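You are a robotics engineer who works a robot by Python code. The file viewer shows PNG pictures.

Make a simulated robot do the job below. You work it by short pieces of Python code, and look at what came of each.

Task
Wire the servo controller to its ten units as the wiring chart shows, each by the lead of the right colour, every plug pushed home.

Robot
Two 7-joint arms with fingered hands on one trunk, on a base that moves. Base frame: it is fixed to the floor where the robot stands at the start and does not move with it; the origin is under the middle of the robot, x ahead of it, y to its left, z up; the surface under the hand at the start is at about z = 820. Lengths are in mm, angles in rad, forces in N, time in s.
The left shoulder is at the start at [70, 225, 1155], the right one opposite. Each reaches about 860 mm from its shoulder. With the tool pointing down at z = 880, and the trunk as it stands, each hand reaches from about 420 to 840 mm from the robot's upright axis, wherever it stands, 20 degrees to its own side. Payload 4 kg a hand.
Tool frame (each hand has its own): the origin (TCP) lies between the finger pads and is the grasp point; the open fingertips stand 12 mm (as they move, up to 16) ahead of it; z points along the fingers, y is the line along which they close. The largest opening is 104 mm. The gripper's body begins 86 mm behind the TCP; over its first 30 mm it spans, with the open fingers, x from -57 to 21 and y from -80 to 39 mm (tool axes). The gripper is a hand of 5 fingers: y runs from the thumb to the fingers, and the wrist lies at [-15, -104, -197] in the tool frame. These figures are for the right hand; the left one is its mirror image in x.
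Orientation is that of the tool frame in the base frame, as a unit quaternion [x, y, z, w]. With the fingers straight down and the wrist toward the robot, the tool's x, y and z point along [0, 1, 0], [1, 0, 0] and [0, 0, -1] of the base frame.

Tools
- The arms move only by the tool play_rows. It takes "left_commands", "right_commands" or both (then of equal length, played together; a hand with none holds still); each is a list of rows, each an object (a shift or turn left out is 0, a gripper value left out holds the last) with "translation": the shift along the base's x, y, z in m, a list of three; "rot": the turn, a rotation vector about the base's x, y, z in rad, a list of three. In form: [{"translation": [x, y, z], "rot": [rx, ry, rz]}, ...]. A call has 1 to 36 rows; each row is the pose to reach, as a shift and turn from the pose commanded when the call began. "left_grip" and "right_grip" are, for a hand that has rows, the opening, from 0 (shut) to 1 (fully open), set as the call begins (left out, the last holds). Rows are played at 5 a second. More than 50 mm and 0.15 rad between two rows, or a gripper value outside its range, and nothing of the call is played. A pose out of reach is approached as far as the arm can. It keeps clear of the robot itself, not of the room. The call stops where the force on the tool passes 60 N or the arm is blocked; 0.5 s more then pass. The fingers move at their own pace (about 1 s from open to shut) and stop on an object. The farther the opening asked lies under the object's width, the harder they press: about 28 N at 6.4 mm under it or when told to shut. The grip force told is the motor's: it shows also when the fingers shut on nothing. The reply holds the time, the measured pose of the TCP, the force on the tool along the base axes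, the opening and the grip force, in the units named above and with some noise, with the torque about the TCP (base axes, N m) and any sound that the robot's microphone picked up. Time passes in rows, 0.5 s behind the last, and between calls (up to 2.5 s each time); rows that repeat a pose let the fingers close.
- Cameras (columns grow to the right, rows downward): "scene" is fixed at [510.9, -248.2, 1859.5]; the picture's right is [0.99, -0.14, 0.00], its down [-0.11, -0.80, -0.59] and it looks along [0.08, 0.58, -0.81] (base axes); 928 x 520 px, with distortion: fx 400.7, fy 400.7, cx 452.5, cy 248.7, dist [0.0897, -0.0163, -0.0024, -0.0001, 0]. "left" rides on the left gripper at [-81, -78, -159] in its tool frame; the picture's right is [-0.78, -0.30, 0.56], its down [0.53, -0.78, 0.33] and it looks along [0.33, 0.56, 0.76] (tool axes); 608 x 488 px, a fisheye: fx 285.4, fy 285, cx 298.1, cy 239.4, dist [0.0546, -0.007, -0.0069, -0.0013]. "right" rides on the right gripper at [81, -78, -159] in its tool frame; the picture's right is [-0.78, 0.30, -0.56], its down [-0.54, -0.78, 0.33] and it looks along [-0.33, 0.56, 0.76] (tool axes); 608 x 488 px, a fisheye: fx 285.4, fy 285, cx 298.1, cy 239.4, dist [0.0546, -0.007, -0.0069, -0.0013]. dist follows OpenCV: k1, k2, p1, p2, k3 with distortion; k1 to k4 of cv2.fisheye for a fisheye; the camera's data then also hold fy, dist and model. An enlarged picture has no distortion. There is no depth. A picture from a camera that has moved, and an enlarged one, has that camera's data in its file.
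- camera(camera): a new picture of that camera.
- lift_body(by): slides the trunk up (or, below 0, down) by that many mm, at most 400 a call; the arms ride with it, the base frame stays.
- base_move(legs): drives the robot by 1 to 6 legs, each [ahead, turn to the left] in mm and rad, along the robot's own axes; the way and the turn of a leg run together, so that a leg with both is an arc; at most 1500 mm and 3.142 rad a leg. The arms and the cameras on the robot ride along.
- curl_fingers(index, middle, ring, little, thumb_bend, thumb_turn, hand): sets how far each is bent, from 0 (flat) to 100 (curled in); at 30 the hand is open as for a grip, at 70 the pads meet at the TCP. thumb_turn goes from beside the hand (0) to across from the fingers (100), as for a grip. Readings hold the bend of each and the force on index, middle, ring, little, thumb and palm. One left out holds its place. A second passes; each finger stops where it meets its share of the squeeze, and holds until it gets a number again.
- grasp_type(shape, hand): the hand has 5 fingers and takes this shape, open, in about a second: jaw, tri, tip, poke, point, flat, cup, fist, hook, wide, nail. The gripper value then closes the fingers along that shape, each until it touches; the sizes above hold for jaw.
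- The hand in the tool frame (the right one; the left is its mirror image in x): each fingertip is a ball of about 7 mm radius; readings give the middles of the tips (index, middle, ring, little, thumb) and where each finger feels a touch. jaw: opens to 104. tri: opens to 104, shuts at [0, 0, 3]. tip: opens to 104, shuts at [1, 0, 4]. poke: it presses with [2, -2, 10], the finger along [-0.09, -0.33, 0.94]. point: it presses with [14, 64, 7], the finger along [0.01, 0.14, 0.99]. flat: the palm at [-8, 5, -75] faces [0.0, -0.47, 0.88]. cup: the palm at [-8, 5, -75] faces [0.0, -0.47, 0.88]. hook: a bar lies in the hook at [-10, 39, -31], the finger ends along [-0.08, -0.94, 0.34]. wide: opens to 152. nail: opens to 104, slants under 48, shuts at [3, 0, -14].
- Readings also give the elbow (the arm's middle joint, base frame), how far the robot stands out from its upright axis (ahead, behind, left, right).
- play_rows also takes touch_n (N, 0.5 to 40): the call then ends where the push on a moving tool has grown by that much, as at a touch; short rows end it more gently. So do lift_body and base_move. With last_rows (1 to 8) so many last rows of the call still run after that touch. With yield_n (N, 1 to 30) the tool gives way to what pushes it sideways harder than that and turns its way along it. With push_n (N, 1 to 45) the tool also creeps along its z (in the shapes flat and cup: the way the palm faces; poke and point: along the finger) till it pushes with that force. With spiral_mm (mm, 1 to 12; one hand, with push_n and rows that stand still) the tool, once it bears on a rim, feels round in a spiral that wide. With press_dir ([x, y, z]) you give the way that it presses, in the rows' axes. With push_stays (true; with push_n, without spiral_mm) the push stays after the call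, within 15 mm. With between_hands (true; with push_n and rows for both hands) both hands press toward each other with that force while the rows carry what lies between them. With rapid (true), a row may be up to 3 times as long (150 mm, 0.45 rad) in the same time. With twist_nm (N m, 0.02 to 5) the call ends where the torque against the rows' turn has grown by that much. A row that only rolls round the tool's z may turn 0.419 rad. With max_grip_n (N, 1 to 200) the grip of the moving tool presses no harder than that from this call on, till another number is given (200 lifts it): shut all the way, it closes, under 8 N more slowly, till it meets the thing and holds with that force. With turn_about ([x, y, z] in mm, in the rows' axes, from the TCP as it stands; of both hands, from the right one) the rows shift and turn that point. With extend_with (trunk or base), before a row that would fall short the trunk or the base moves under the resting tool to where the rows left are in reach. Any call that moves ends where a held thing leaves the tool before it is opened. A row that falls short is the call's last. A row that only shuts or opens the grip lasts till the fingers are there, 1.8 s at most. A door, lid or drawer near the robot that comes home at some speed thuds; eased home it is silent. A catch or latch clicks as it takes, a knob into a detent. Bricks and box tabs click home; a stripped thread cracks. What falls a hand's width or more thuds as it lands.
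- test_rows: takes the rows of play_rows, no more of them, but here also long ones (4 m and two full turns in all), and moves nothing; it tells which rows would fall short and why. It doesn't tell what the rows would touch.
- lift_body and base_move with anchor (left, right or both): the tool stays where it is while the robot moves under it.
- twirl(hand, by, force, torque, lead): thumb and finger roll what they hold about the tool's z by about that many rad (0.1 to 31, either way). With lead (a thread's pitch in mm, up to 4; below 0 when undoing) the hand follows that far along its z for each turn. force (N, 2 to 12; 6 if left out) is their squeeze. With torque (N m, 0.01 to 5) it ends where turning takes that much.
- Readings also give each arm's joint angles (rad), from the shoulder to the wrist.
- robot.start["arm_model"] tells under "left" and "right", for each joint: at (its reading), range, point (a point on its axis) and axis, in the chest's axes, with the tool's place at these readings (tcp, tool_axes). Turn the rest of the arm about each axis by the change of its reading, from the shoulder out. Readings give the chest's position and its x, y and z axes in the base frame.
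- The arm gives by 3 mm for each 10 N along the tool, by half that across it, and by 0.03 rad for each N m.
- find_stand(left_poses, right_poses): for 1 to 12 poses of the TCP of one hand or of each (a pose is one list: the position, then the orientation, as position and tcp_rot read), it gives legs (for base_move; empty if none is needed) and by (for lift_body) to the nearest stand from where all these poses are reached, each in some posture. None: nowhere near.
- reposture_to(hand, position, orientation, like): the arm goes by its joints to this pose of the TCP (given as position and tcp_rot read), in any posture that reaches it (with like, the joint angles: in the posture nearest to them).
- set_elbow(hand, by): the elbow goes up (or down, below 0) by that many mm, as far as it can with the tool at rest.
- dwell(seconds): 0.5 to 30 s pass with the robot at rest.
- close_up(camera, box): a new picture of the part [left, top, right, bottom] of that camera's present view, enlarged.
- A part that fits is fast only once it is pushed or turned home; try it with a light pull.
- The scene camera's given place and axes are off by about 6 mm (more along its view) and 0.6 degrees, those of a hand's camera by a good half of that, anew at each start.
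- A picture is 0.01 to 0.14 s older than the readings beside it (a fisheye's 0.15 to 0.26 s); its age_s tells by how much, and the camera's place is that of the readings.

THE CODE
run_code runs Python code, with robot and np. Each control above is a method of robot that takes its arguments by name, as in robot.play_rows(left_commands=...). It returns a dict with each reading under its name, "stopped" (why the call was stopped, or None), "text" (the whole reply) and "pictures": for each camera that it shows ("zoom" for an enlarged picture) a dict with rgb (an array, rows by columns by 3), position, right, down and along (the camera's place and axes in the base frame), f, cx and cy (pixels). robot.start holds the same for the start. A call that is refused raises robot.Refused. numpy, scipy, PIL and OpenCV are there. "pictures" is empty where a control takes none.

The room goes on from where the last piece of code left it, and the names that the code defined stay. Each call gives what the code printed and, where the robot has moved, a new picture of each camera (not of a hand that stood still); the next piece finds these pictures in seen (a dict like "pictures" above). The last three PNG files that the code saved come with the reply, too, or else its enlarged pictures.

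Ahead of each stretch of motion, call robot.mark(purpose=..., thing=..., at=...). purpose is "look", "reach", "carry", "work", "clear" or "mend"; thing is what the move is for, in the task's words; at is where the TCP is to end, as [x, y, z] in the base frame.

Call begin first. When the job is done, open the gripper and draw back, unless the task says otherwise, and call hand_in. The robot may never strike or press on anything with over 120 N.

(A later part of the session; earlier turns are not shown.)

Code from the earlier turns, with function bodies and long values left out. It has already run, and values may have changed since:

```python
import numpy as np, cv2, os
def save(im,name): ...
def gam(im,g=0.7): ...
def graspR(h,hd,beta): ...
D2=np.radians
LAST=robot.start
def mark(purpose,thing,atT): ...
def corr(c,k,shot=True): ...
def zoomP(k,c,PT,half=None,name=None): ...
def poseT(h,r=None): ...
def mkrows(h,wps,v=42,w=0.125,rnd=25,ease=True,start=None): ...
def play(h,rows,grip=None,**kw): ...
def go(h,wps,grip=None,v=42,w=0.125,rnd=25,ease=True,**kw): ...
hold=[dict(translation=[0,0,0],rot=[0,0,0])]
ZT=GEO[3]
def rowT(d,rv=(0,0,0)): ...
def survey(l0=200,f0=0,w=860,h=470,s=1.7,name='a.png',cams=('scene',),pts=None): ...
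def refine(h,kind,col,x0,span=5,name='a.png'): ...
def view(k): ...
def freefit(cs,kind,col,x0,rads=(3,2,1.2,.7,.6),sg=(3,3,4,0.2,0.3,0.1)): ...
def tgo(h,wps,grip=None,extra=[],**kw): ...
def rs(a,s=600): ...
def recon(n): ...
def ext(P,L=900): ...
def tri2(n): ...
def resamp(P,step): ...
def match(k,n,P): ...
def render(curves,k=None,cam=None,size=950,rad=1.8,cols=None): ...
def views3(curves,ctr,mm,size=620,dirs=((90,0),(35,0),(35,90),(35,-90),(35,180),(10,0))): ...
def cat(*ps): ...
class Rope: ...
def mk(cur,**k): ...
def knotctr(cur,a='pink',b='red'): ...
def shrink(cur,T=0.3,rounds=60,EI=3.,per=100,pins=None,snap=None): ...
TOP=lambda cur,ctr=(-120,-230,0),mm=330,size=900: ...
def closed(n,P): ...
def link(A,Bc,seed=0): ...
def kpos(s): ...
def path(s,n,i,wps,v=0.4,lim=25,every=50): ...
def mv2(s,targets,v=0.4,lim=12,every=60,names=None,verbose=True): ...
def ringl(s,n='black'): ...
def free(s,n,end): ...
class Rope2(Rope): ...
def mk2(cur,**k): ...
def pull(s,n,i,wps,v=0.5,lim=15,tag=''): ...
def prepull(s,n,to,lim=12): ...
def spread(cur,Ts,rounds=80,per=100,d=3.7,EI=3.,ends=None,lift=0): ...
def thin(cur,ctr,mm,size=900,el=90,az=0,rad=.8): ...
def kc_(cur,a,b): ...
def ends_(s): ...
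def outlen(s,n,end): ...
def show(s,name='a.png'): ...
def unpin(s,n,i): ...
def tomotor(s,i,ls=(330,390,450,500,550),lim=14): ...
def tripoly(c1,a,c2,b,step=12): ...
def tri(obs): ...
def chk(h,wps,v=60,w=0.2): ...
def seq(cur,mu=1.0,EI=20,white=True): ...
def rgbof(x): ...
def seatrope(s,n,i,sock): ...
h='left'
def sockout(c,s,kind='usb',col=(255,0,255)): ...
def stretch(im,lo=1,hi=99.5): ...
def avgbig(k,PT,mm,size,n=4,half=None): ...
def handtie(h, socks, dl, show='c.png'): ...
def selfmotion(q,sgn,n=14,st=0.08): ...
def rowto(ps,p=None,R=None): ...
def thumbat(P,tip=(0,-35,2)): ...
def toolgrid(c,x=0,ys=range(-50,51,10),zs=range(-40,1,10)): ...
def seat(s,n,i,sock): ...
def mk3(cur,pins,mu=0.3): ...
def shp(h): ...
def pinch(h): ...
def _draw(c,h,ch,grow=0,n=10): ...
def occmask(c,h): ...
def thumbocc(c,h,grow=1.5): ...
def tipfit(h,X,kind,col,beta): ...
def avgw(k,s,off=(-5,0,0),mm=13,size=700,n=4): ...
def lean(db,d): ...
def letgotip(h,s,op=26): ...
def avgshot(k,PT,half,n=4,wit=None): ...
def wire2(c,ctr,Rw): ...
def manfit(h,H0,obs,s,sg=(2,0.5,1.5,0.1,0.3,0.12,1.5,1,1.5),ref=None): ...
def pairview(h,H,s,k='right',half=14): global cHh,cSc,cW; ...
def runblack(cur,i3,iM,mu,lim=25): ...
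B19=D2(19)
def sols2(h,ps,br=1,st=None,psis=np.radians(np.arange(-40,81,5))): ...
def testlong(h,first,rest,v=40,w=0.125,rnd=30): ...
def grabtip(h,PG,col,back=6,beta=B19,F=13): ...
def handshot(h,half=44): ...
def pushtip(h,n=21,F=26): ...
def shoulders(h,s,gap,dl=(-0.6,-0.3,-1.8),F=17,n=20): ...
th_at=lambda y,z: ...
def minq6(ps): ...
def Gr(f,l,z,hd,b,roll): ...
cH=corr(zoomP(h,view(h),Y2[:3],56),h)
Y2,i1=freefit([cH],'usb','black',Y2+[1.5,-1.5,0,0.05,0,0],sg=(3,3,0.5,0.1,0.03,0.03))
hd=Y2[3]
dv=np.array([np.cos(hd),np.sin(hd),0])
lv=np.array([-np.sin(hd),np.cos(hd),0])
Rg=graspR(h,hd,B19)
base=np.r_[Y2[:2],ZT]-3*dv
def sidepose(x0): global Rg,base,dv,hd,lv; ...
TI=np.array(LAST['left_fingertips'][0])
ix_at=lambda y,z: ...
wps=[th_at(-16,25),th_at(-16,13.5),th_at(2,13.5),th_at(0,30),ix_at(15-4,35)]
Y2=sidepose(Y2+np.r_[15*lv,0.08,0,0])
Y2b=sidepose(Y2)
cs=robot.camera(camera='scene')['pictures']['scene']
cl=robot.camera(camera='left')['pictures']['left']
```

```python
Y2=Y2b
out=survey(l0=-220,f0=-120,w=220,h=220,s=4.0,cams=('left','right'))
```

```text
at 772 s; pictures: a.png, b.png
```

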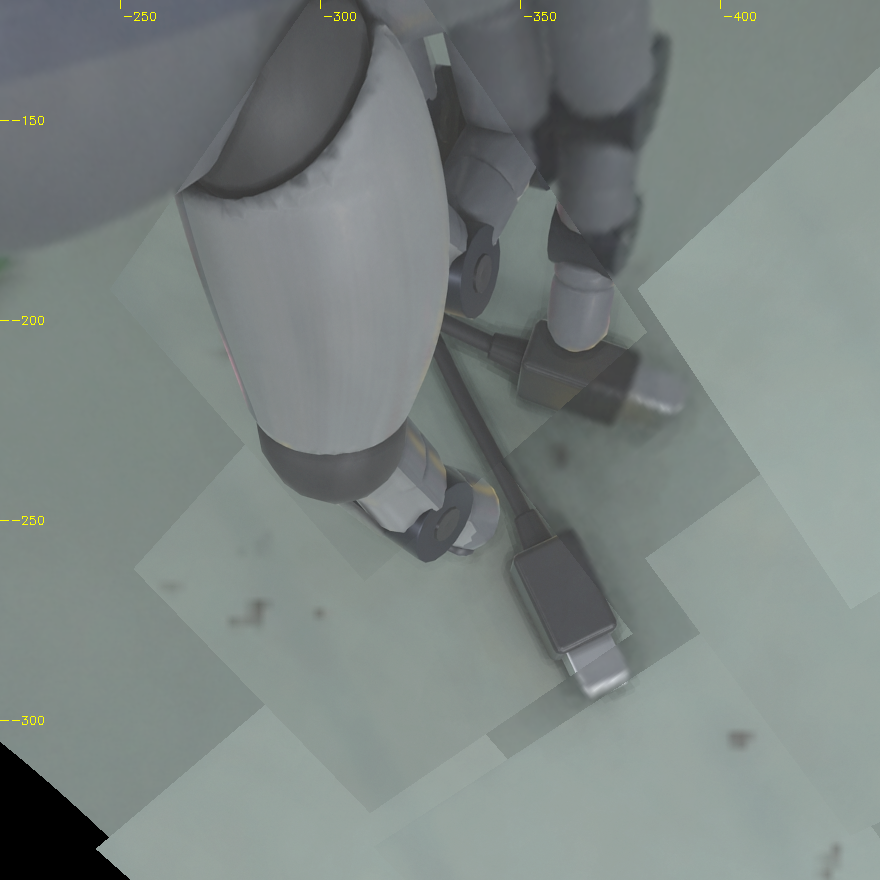

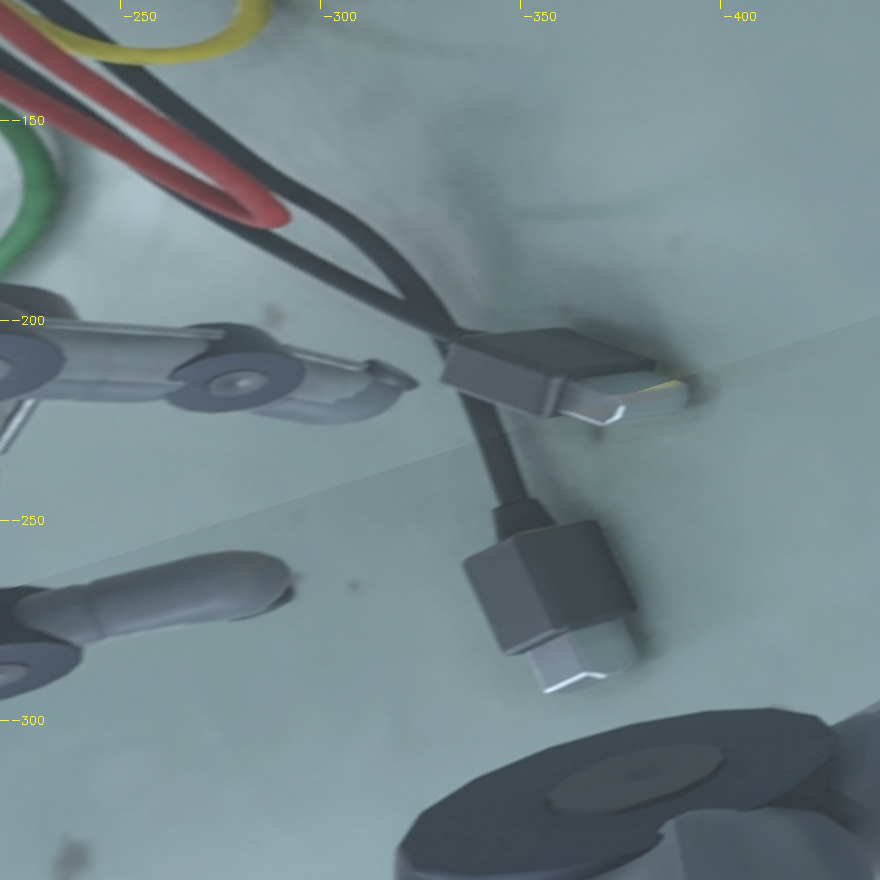

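```python
TI=np.array(LAST['left_fingertips'][0]); print(TI)
mark('mend','black lead: roll its plug back flat',ix_at(0,26.5)[0])
r=go(h,[ix_at(-0.5,31),ix_at(-0.5,23)],v=2.5,w=0.05,rnd=2,ease=False,touch_n=1.5)
p,R=poseT(h); C=p+R@TI; print('ball y %.1f z %.1f x %.1f'%((C-base)@lv,C[2]-ZT,(C-base)@dv), r['left_fingertips'][0], r['left_finger forces'])
Yc=sidepose(Y2)
```

```text
[-1.1 23.9  4.2]
t774.3 left at [-237.5 -352.   850.2] F(tab) [0.  0.1 0.7] open 35.6 grip 0.1 q [ 1.66  0.55 -2.11  2.13  0.56 -1.09  2.24] | stopped: stopped in row 7 (left hand): the force on the tool changed by as much as was asked; the commanded pose now lies on the row's line, as far along as the tool got | left_touch: [[4.9, 25.6, 11.5], -, -, -, -] ; left joints allow a turn about the tool's z of: [6.283, -1.571] ; stopped in row 7 (left hand): the force on the tool changed by as much as was asked; the commanded pose now lies on the row's line, as far along as the tool got
ball y -0.2 z 28.0 x 0.4 [-0.1, 24.1, 3.7] [0.8, 0.0, 0.0, 0.0, 0.0, 0.0]
[-212.9 -363.3  827.3] [251.    0.5  82.7] sd [0.3 0.1 0.4] [0.9 1.2 1.2]
at 774 s; pictures: scene, left, a.png
```

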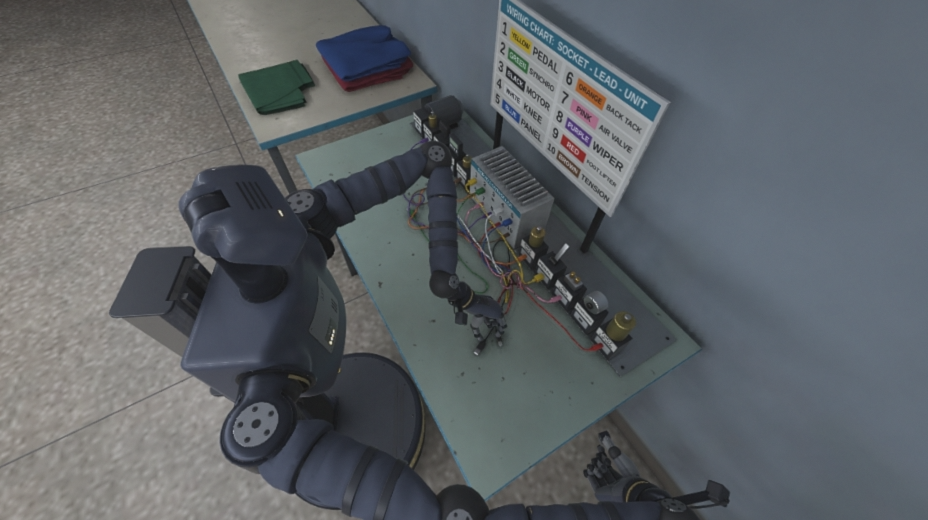

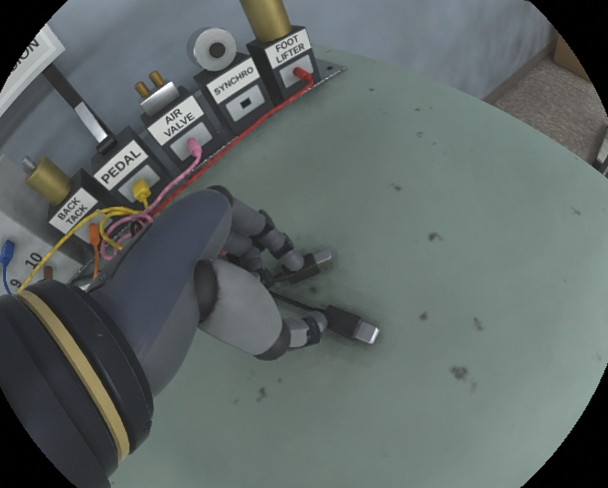

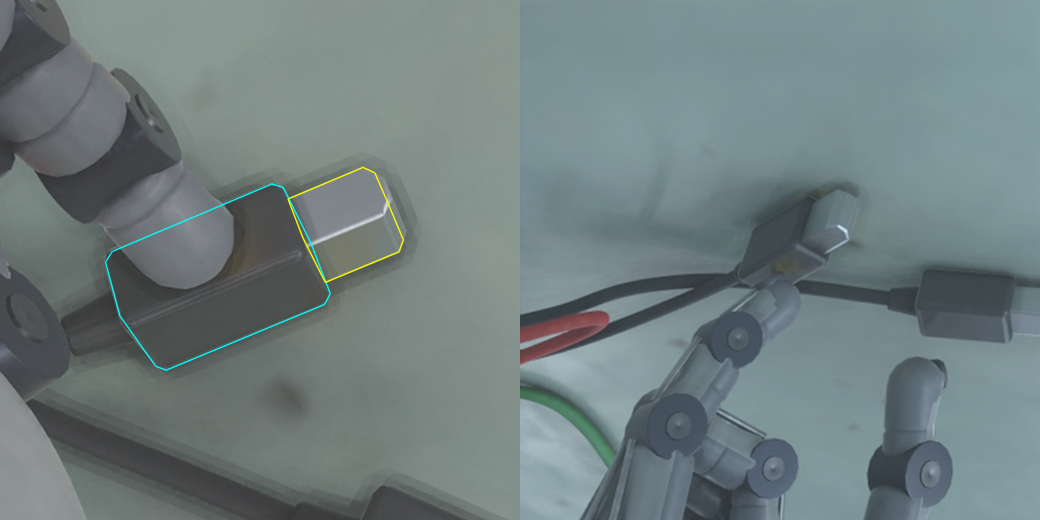

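```python
pts=[(1.5,-0.8),(4.5,-1.0),(8,-1.0),(11.5,-1.3),(15,-2.0),(18.5,-3.0),(22,-4.3),(26,-5.5),(31,-6),(37,-5),(41,-4)]
rows=[rowT(y*lv+[0,0,z]) for y,z in pts]
t=robot.test_rows(left_commands=rows)['text']; print(t[:100])
if 'every row is in reach' in t:
    r=play(h,rows,touch_n=10)
    cH=corr(zoomP(h,view(h),Y2[:3]+10*lv,66),h); cR_=corr(zoomP('right',view('right'),Y2[:3],40),'right')
    save(np.hstack([rs(gam(cH['rgb']),520),rs(gam(cR_['rgb']),520)]),'a.png')
```

```text
every row is in reach
left fingertips at the last pose, as now bent (base frame): [[730.0, 177.0, 84
t777.0 left at [-200.2 -366.   845.4] F(tab) [-0.1 -0.6  0.4] open 37.0 grip 0.0 q [ 1.66  0.55 -2.11  1.99  0.6  -0.98  2.16] | stopped: None | left joints allow a turn about the tool's z of: [6.283, -1.745]
at 777 s; pictures: scene, left, a.png
```

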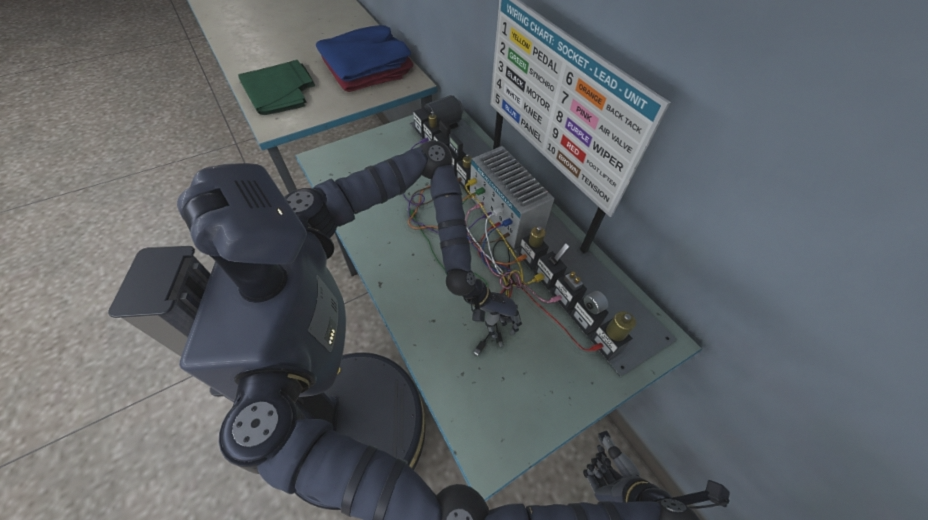

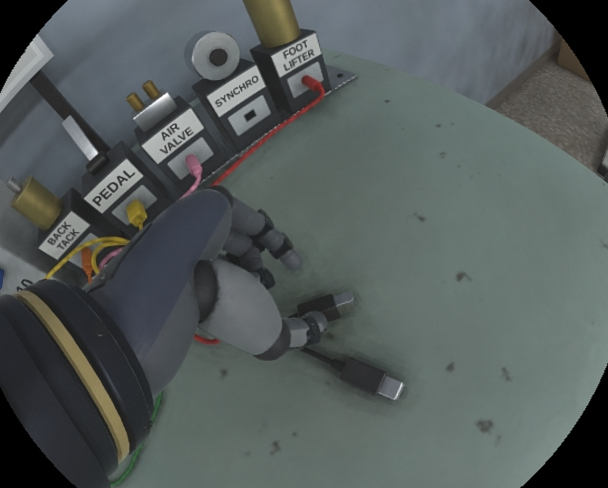

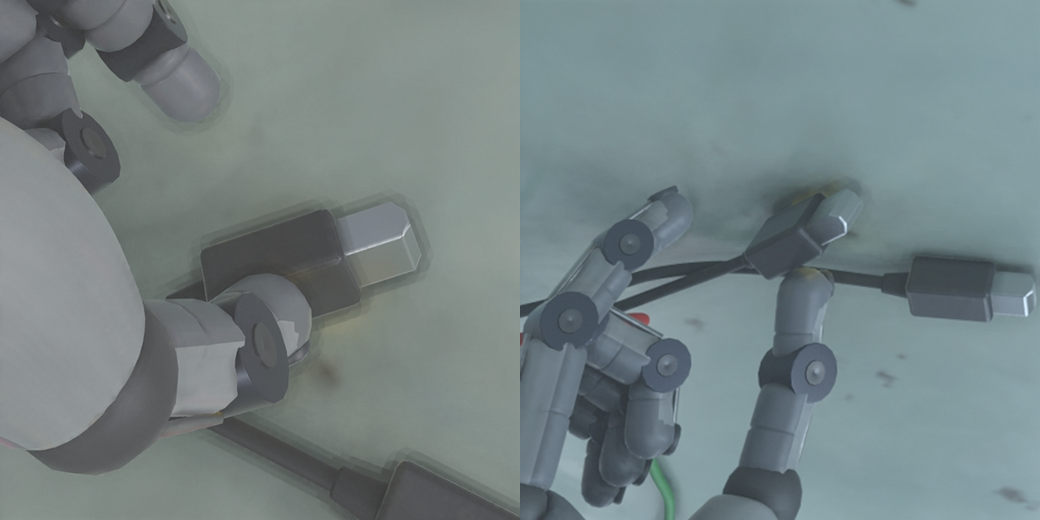

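```python
import linecache
ks=[k for k in linecache.cache if not k.startswith('/')]
out=survey(l0=300,f0=0,w=760,h=470,s=1.9,cams=('scene','right'))
```

```text
at 777 s; pictures: a.png, b.png
```

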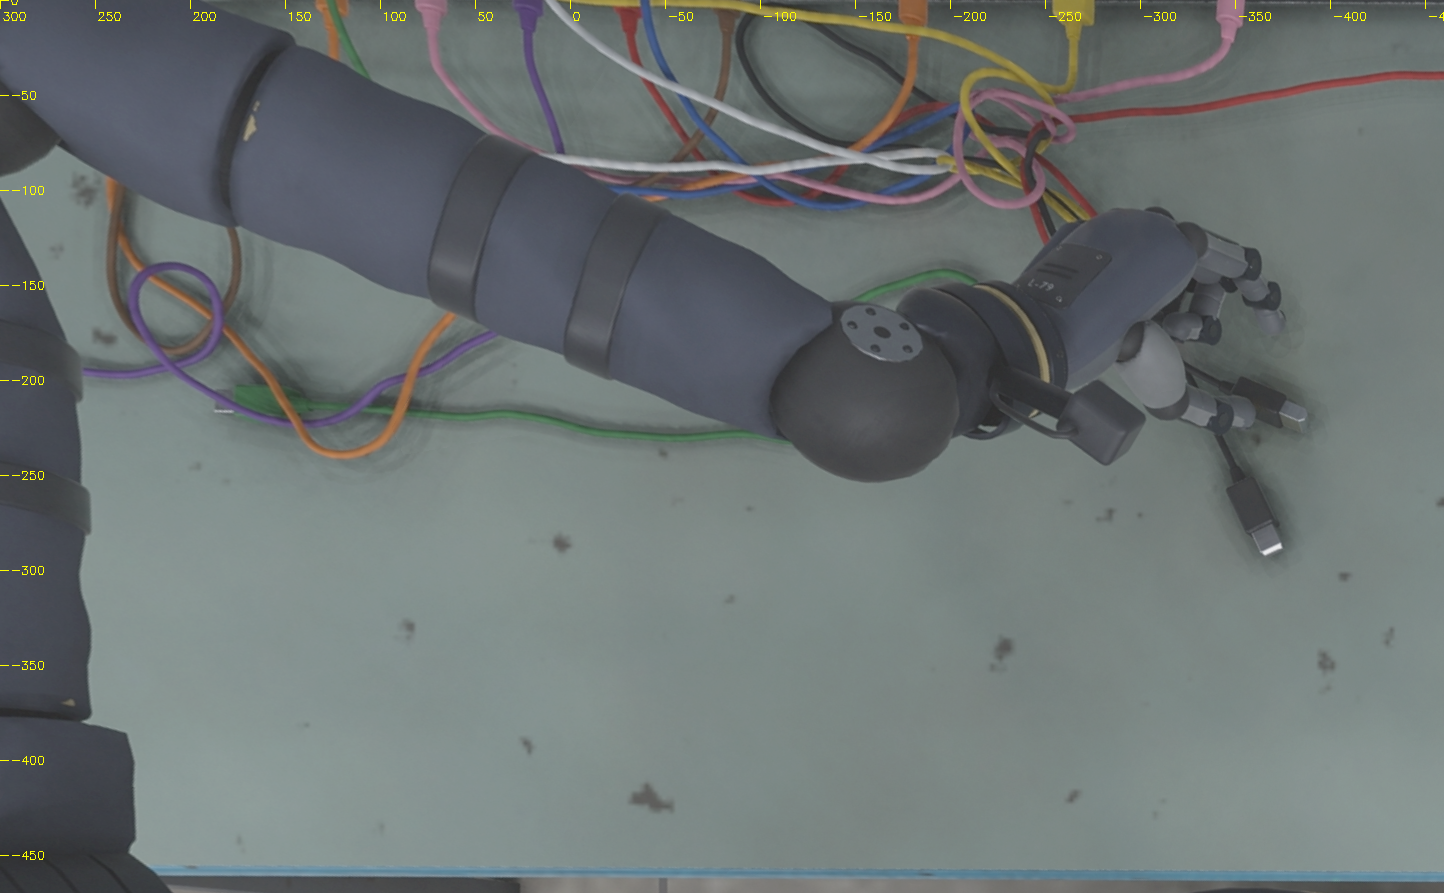

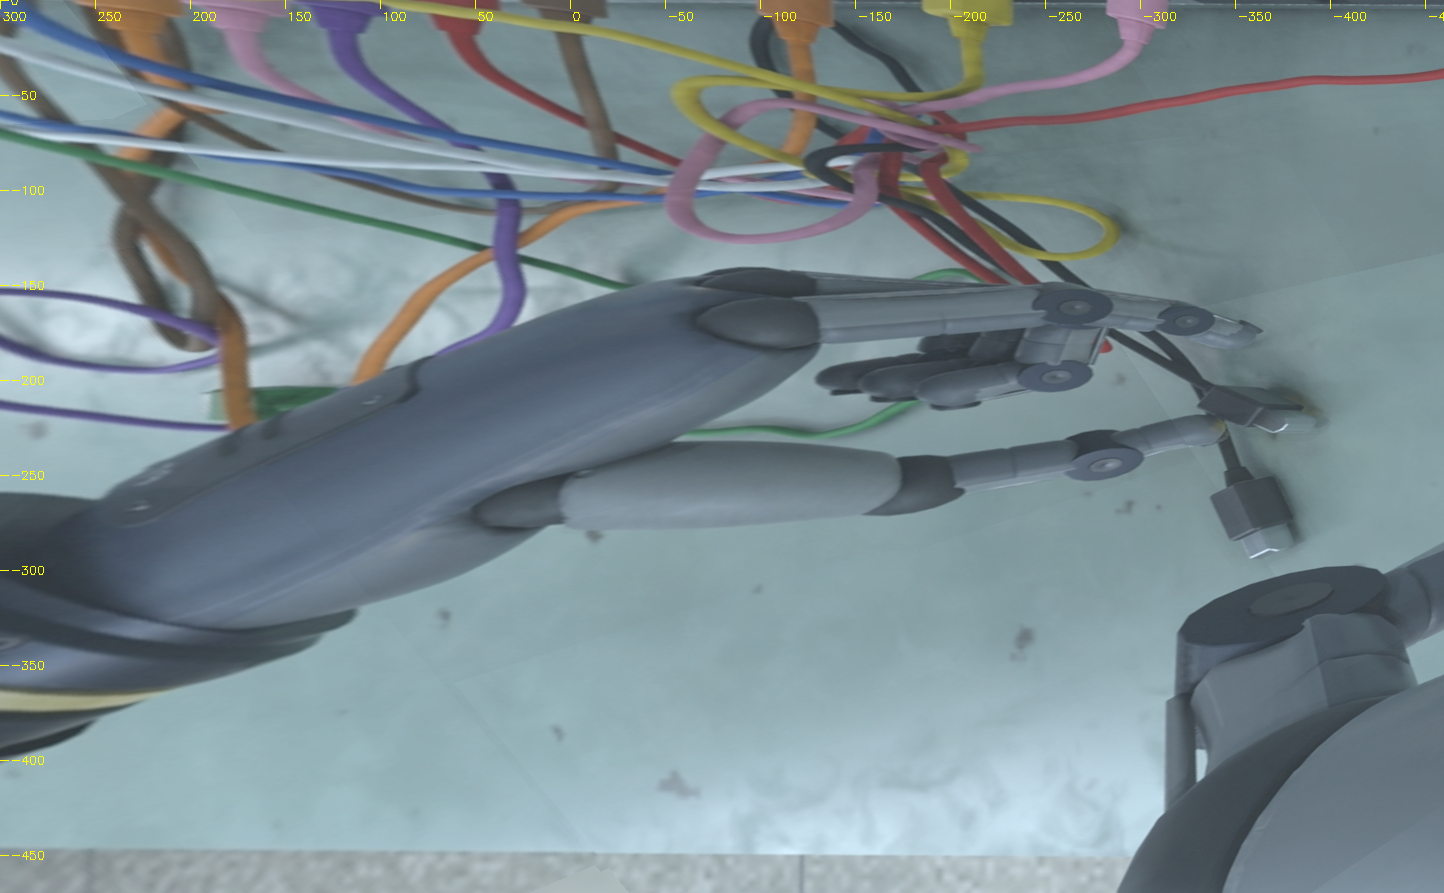

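```python
def Pn(f,l,zz,hd,roll,b=B19):
    P,Rq=Gr(f,l,ZT+zz,hd,b,roll); return P-Rq@np.array([-0.5,0,3.5]),Rq
Yk=sidepose(Y2+np.r_[2,0,0,0,0,0])
pk=Yk[:2]-2*dv[:2]; hk=np.degrees(Yk[3])
pick=Pn(*pk,12.9,hk,-7)
def way(roll,ac=200): return [Pn(*pk,40,hk-4,-3),Pn(-268,-308,58,ac,roll),Pn(-318,-180,58,165,roll),Pn(-298,-5,50,130,15),Pn(-286,-18,30,128,19)]
for roll in (12,18,24):
    rows=mkrows(h,[pick]+way(roll),v=35,w=0.11,rnd=40); print(roll,len(rows),robot.test_rows(left_commands=rows)['text'].split('\n')[0][:200])
```

```text
[-213.5 -367.1  827. ] [247.6   1.   84.7] sd [0.2 0.1 0.4] [0.6 1.4 1.6]
12 23 every row is in reach
18 24 every row is in reach
24 24 every row is in reach
at 777 s; pictures: scene, a.png
```

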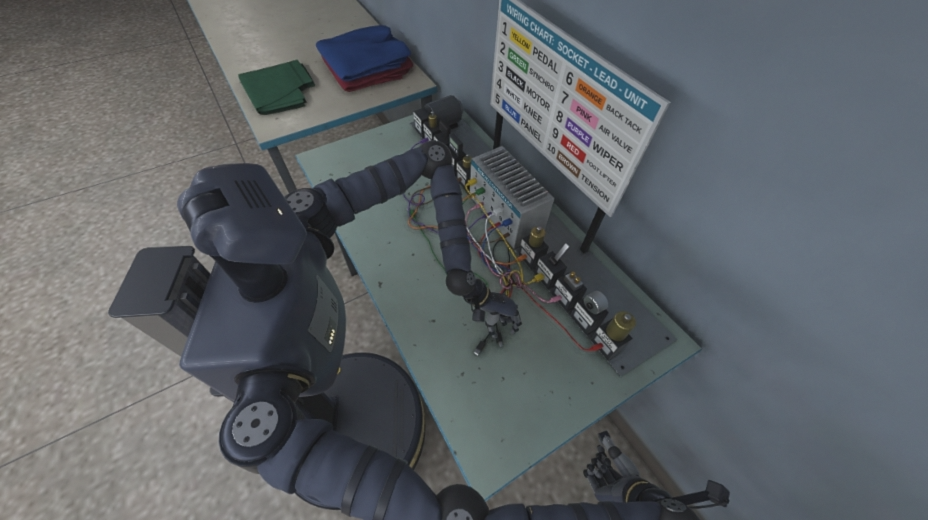

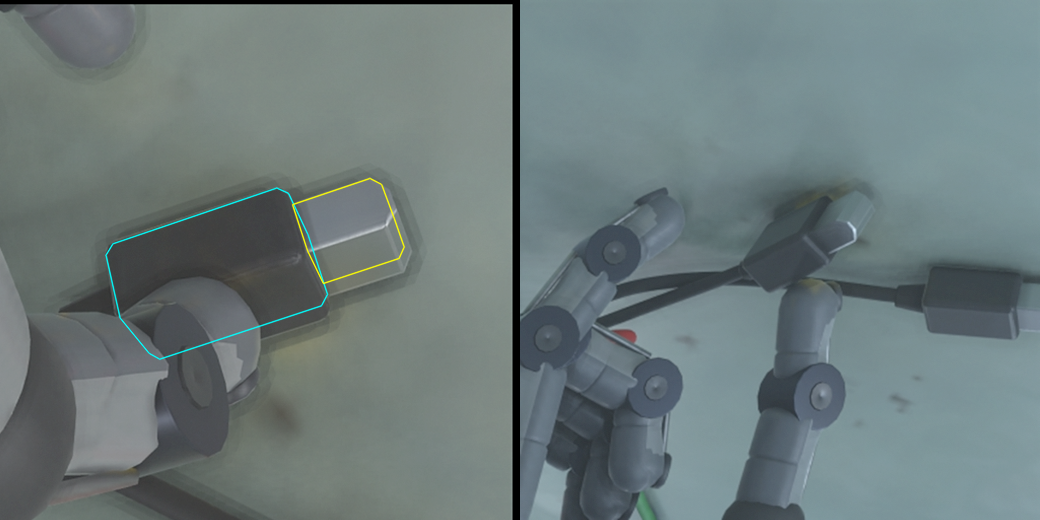

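```python
cH=corr(zoomP(h,view(h),Y2[:3],50),h); cH['occ']=occmask(cH,h)
ims=[]
for r0 in (75,65,55):
    x0=np.r_[Y2[:2]+np.array([3,-1]),ZT+9.8,Y2[3],0,D2(r0)]
    Y,i1=freefit([cH],'usb','black',x0,sg=(3,3,0.7,0.12,0.03,0.2),rads=(4,3,2,1.2,.7,.6)); ims.append(i1[0])
save(np.hstack(ims),'a.png')
p,R=poseT(h); TT=np.array(LAST['left_fingertips'][4]); C=p+R@TT; print('thumb',C,(C-Y[:3])@lv,(C-Y[:3])@dv,C[2]-ZT); print(LAST['left_finger forces'],LAST.get('left_touch'))
```

```text
[-214.5 -366.8  828.3] [246.9  -0.1  71. ] sd [0.2 0.1 0.6] [0.5 1.2 1.3]
[-214.5 -366.7  828.1] [247.    0.1  70.6] sd [0.2 0.1 0.6] [0.5 1.2 1.4]
[-214.5 -366.7  828.1] [247.    0.2  70.3] sd [0.2 0.1 0.6] [0.5 1.2 1.4]
thumb [-223.581 -358.595  842.324] -11.536041982164138 -4.049953655909093 23.720134727045206
[0.1, 0.0, 0.0, 0.1, 0.1, 0.1] None
at 777 s; pictures: a.png
```

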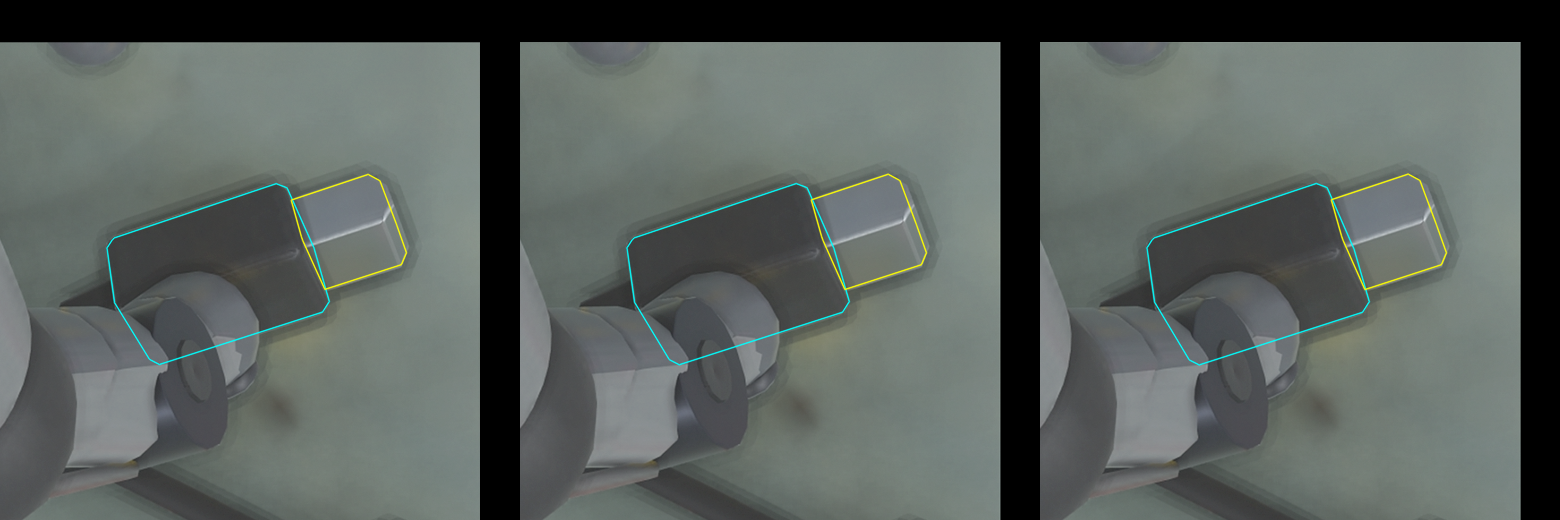

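```python
Yk=Y.copy(); hd=Yk[3]; dv=np.array([np.cos(hd),np.sin(hd),0]); lv=np.array([-np.sin(hd),np.cos(hd),0])
rows=[rowT(y*lv+[0,0,z]) for y,z in [(2.5,0.3),(5.5,0.5),(8.5,0.5),(11.5,0.3),(14.5,0),(17,-0.3)]]
mark('mend','black lead: roll its plug back flat',poseT(h)[0]+17*lv)
r=play(h,rows,touch_n=4)
cH=corr(zoomP(h,view(h),Yk[:3]+10*lv,66),h); cR_=corr(zoomP('right',view('right'),Y2[:3],40),'right')
save(np.hstack([rs(gam(cH['rgb']),520),rs(gam(cR_['rgb']),520)]),'a.png')
```

```text
t779.2 left at [-183.8 -372.5  845.7] F(tab) [-0.3  0.5  2.2] open 36.2 grip 0.0 q [ 1.66  0.54 -2.1   1.94  0.63 -0.94  2.12] | stopped: stopped in row 6 (left hand): the force on the tool changed by as much as was asked; the commanded pose now lies on the row's line, as far along as the tool got | left_touch: [-, -, -, -, [6.0, -26.8, 10.4]] ; left joints allow a turn about the tool's z of: [6.283, -1.745] ; stopped in row 6 (left hand): the force on the tool changed by as much as was asked; the commanded pose now lies on the row's line, as far along as the tool got
at 779 s; pictures: scene, left, a.png
```

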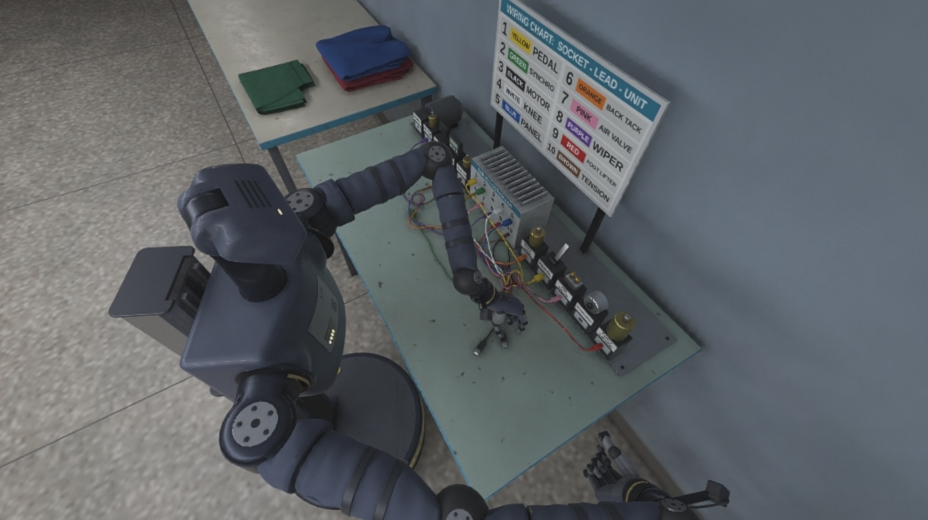

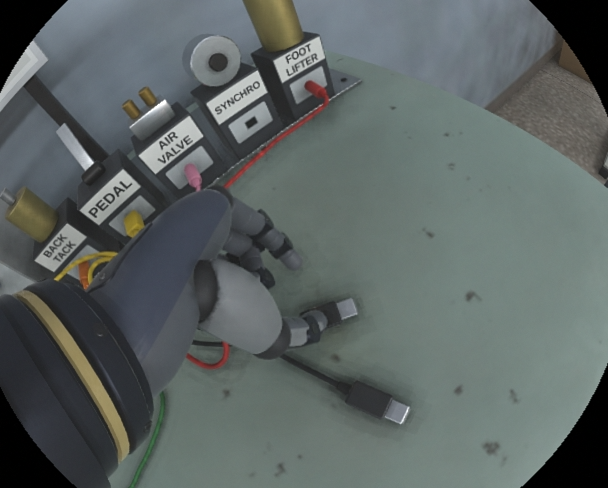

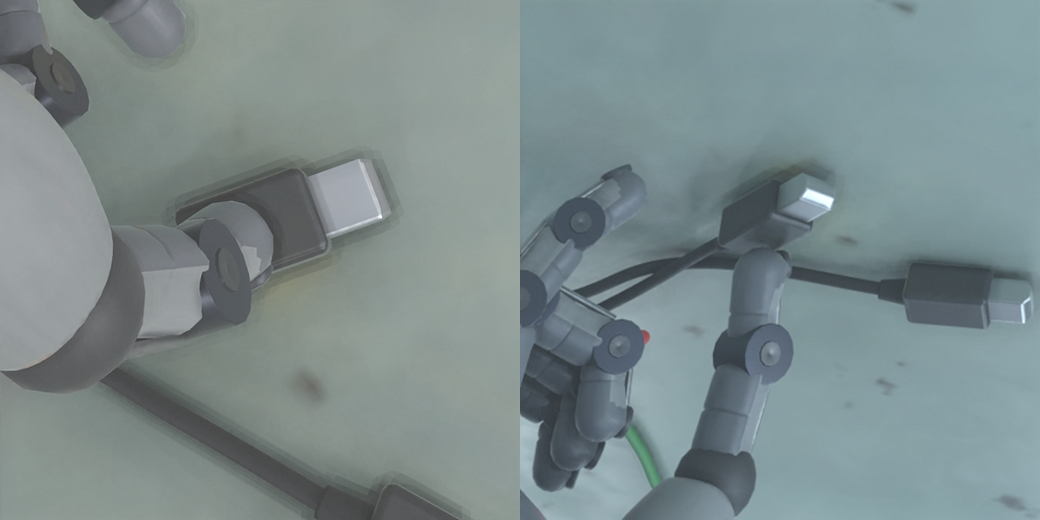

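```python
cH=corr(zoomP(h,view(h),Yk[:3]+12*lv,50),h); cH['occ']=occmask(cH,h)
ims=[]
for r0,zz in ((0,6),(15,8),(30,9.5)):
    x0=np.r_[Yk[:2]+12*lv[:2],ZT+zz,Yk[3]+0.08,0,D2(r0)]
    Y,i1=freefit([cH],'usb','black',x0,sg=(3,3,0.7,0.12,0.05,0.2),rads=(4,3,2,1.2,.7,.6)); ims.append(i1[0])
save(np.hstack(ims),'a.png')
p,R=poseT(h); C=p+R@np.array([6,-26.8,10.4]); print('contact',C,(C-Y[:3])@lv,(C-Y[:3])@dv,C[2]-ZT); print(LAST['left_finger forces'],LAST['left_fingertips'])
```

```text
[-201.3 -371.6  824.6] [247.9  -1.1  -2.1] sd [0.2 0.1 0.7] [0.6 1.6 1.8]
[-202.  -371.3  826.6] [247.9  -1.1   1.2] sd [0.2 0.1 0.7] [0.6 1.7 1.4]
[-202.5 -371.9  828.1] [248.8   2.1  32.9] sd [0.2 0.1 0.7] [0.7 1.9 1.3]
contact [-208.489 -361.358  833.973] -9.625618862107322 -7.322852359282344 15.368780137797216
[0.1, 0.0, 0.0, 0.0, 2.6, 0.0] [[-0.1, 24.9, 3.9], [8.3, -3.8, -47.1], [25.1, -6.8, -54.7], [35.7, -8.1, -62.1], [0.1, -25.1, 3.3]]
at 779 s; pictures: a.png
```

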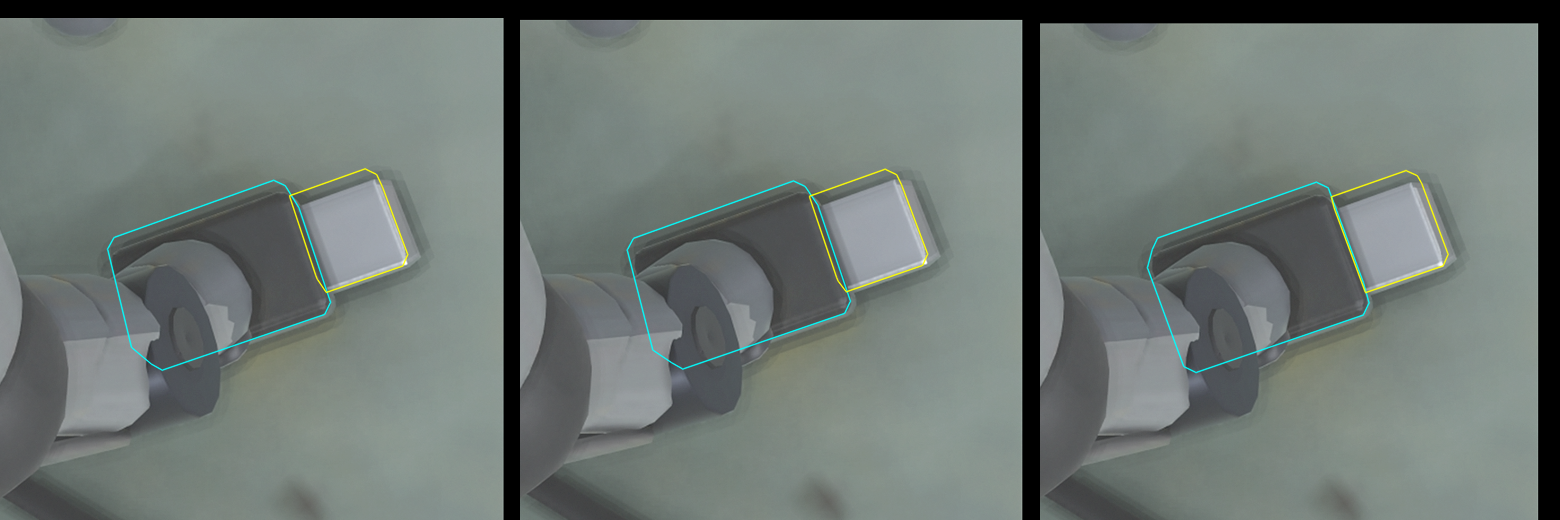

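```python
hd=D2(249); dv=np.array([np.cos(hd),np.sin(hd),0]); lv=np.array([-np.sin(hd),np.cos(hd),0])
rows=[rowT(y*lv+x*dv+[0,0,z]) for x,y,z in [(0.5,2.5,0.2),(1,5,-0.4),(1.5,7.5,-1.3),(1.5,8,-1.8),(1.5,8,-1.8),(1.5,7.5,1.5),(1,3,4),(0,-5,4),(-1,-12,3),(-1.5,-16,2)]]
r=play(h,rows,touch_n=9)
cH=corr(zoomP(h,view(h),Yk[:3]+10*lv,66),h); cR_=corr(zoomP('right',view('right'),Y2[:3],40),'right')
save(np.hstack([rs(gam(cH['rgb']),520),rs(gam(cR_['rgb']),520)]),'a.png')
```

```text
t782.1 left at [-198.4 -365.3  844.8] F(tab) [-0.2 -1.4  0.1] open 36.3 grip 0.1 q [ 1.64  0.56 -2.09  1.99  0.6  -0.99  2.14] | stopped: None | left joints allow a turn about the tool's z of: [6.283, -1.745]
at 782 s; pictures: scene, left, a.png
```

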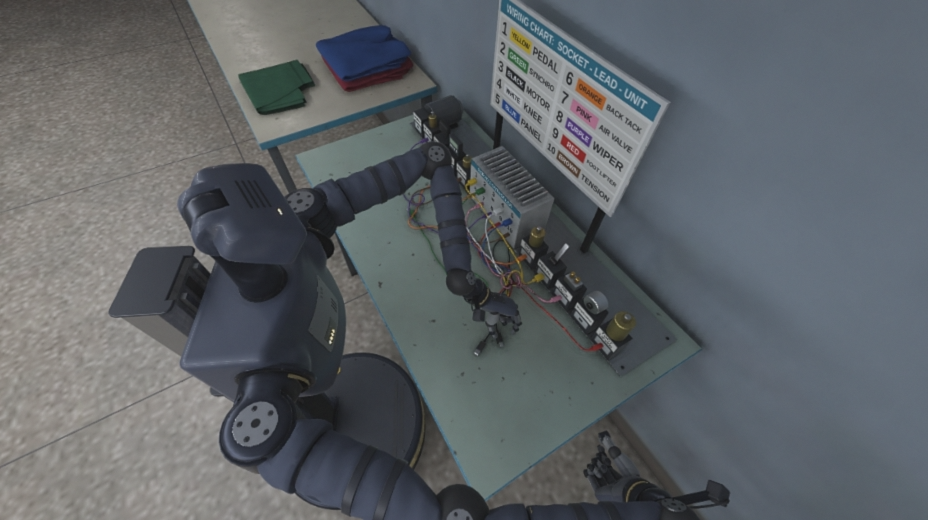

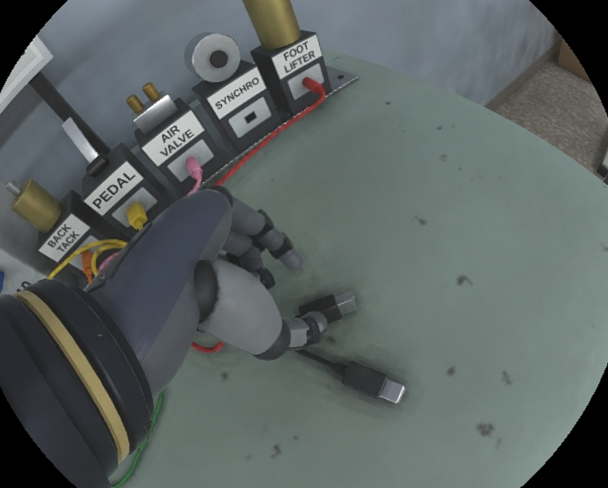

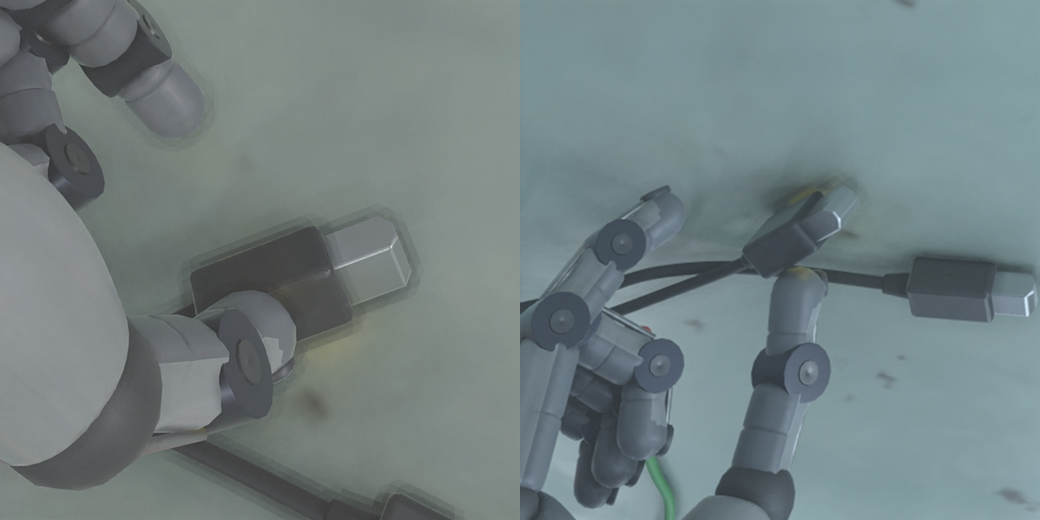

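```python
cH=corr(zoomP(h,view(h),Yk[:3],50),h); cH['occ']=occmask(cH,h)
Y,i1=freefit([cH],'usb','black',np.r_[Yk[:2]+[1,-1],ZT+9.8,D2(248),0,D2(65)],sg=(3,3,0.5,0.12,0.04,0.2),rads=(4,3,2,1.2,.7,.6))
hd=Y[3]; dv=np.array([np.cos(hd),np.sin(hd),0]); lv=np.array([-np.sin(hd),np.cos(hd),0]); th=np.pi/2-Y[5]
Pv=Y[:3]+lv*(6*np.cos(th)-8.45*np.sin(th)); cs_=Pv-6*lv; print(cs_)
pk=cs_[:2]-2*dv[:2]; hk=np.degrees(hd)
mark('reach','black plug',Pn(*pk,14,hk,-10)[0])
r=tgo(h,[Pn(*pk,23,hk,-10)],v=6,w=0.045,touch_n=4)
Yk=sidepose(np.r_[cs_[:2],ZT+8.45,hd,0,D2(90)])
```

```text
[-214.7 -366.9  828.5] [247.7  -0.8  51.1] sd [0.2 0.1 0.4] [0.6 1.4 4.4]
[-220.859 -364.343  828.516]
t784.0 left at [-218.5 -360.5  846.4] F(tab) [-0.3 -1.  -0.4] open 36.3 grip 0.0 q [ 1.71  0.56 -2.11  1.96  0.89 -0.84  1.96] | stopped: None | left joints allow a turn about the tool's z of: [6.283, -2.443]
[-216.6 -366.5  827. ] [244.7  -0.2  97. ] sd [0.1 0.1 0.4] [0.3 0.9 0.3]
at 784 s; pictures: scene, left, a.png
```

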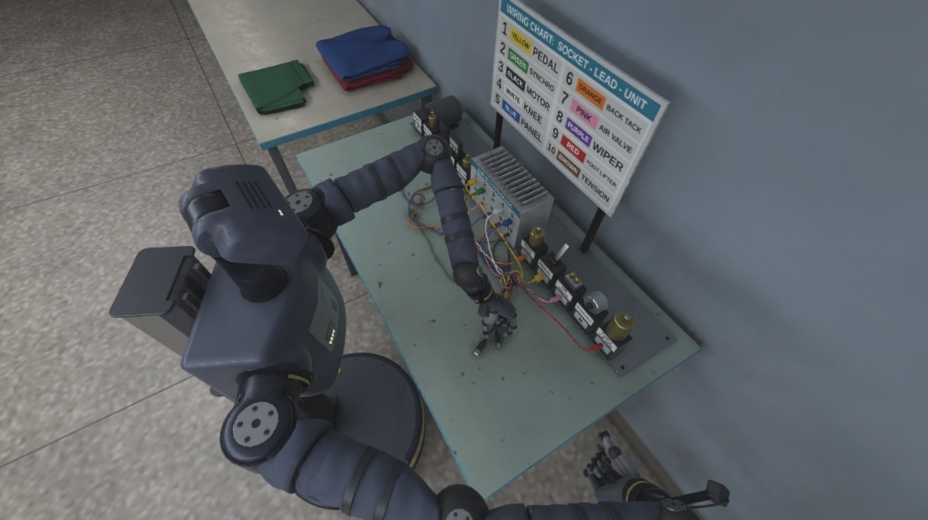

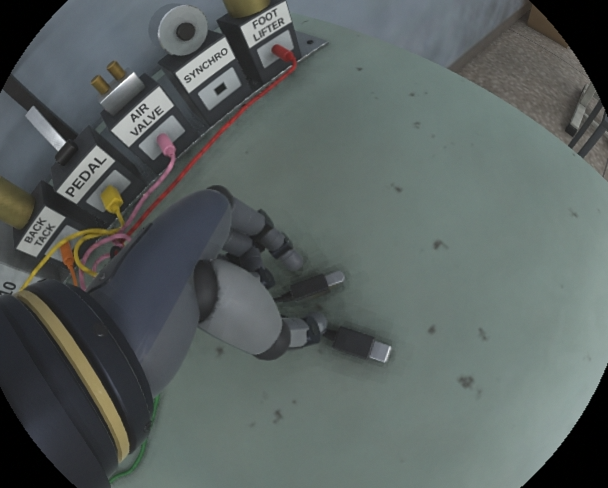

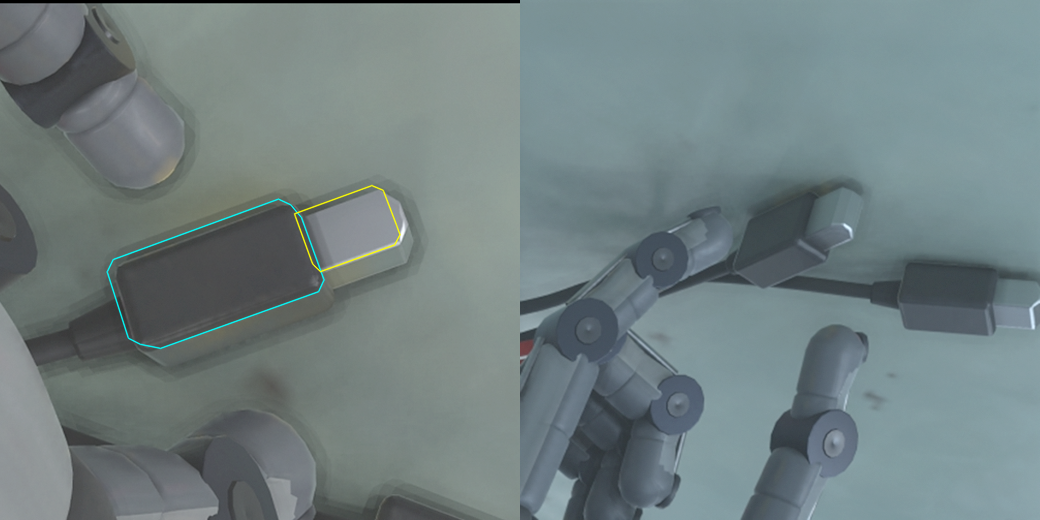

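```python
Yk=sidepose(np.r_[Yk[:2]-2.0*lv[:2]+0.7*dv[:2],ZT+8.45,D2(245),0,D2(88)])
pk=Yk[:2]-2.5*dv[:2]; hk=np.degrees(Yk[3])
p,R=poseT(h); print('in tool',R.T@(Yk[:3]-p))
if np.linalg.norm(Yk[:2]-[-218,-366])<3:
    r=tgo(h,[Pn(*pk,19,hk,-10),Pn(*pk,14.2,hk,-10)],v=3,w=0.04,rnd=2,ease=False,touch_n=3)
    r=play(h,hold*4,grip=0.0,max_grip_n=19); print(r['left_fingertips'][0],r['left_fingertips'][4],r['left_finger forces'])
    cR_=corr(zoomP('right',view('right'),Yk[:3],36),'right'); save(np.hstack([rs(gam(handshot(h,50)['rgb']),520),rs(gam(cR_['rgb']),520)]),'b.png')
```

```text
[-216.6 -366.5  826.9] [244.7  -0.3  97. ] sd [0.1 0.1 0.4] [0.3 0.9 0.3]
in tool [ 1.188  7.29  19.057]
t785.3 left at [-214.2 -364.3  837.3] F(tab) [1.2 0.4 0.9] open 36.3 grip 0.1 q [ 1.7   0.55 -2.13  1.92  0.9  -0.79  1.9 ] | stopped: None | left_touch: [[4.7, 26.0, 10.3], -, -, -, -] ; left joints allow a turn about the tool's z of: [6.283, -2.443]
t788.0 left at [-214.1 -364.   836.6] F(tab) [ 0.2 -0.2 -0.4] open 9.1 grip 19.3 q [ 1.7   0.55 -2.13  1.92  0.9  -0.79  1.9 ] | stopped: None | left_mean force: [0.04, -0.07, 0.34] ; left_touch: [[-2.4, 5.0, 4.3], -, -, -, [-0.7, -8.1, 1.5]] ; right_mean force: [0.0, 0.05, -0.01] ; left joints allow a turn about the tool's z of: [6.283, -2.443]
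[-2.3, 9.3, 3.2] [0.4, -11.9, 2.2] [16.7, 0.0, 0.0, 0.0, 16.7, 0.0]
at 788 s; pictures: scene, left, a.png, b.png
```

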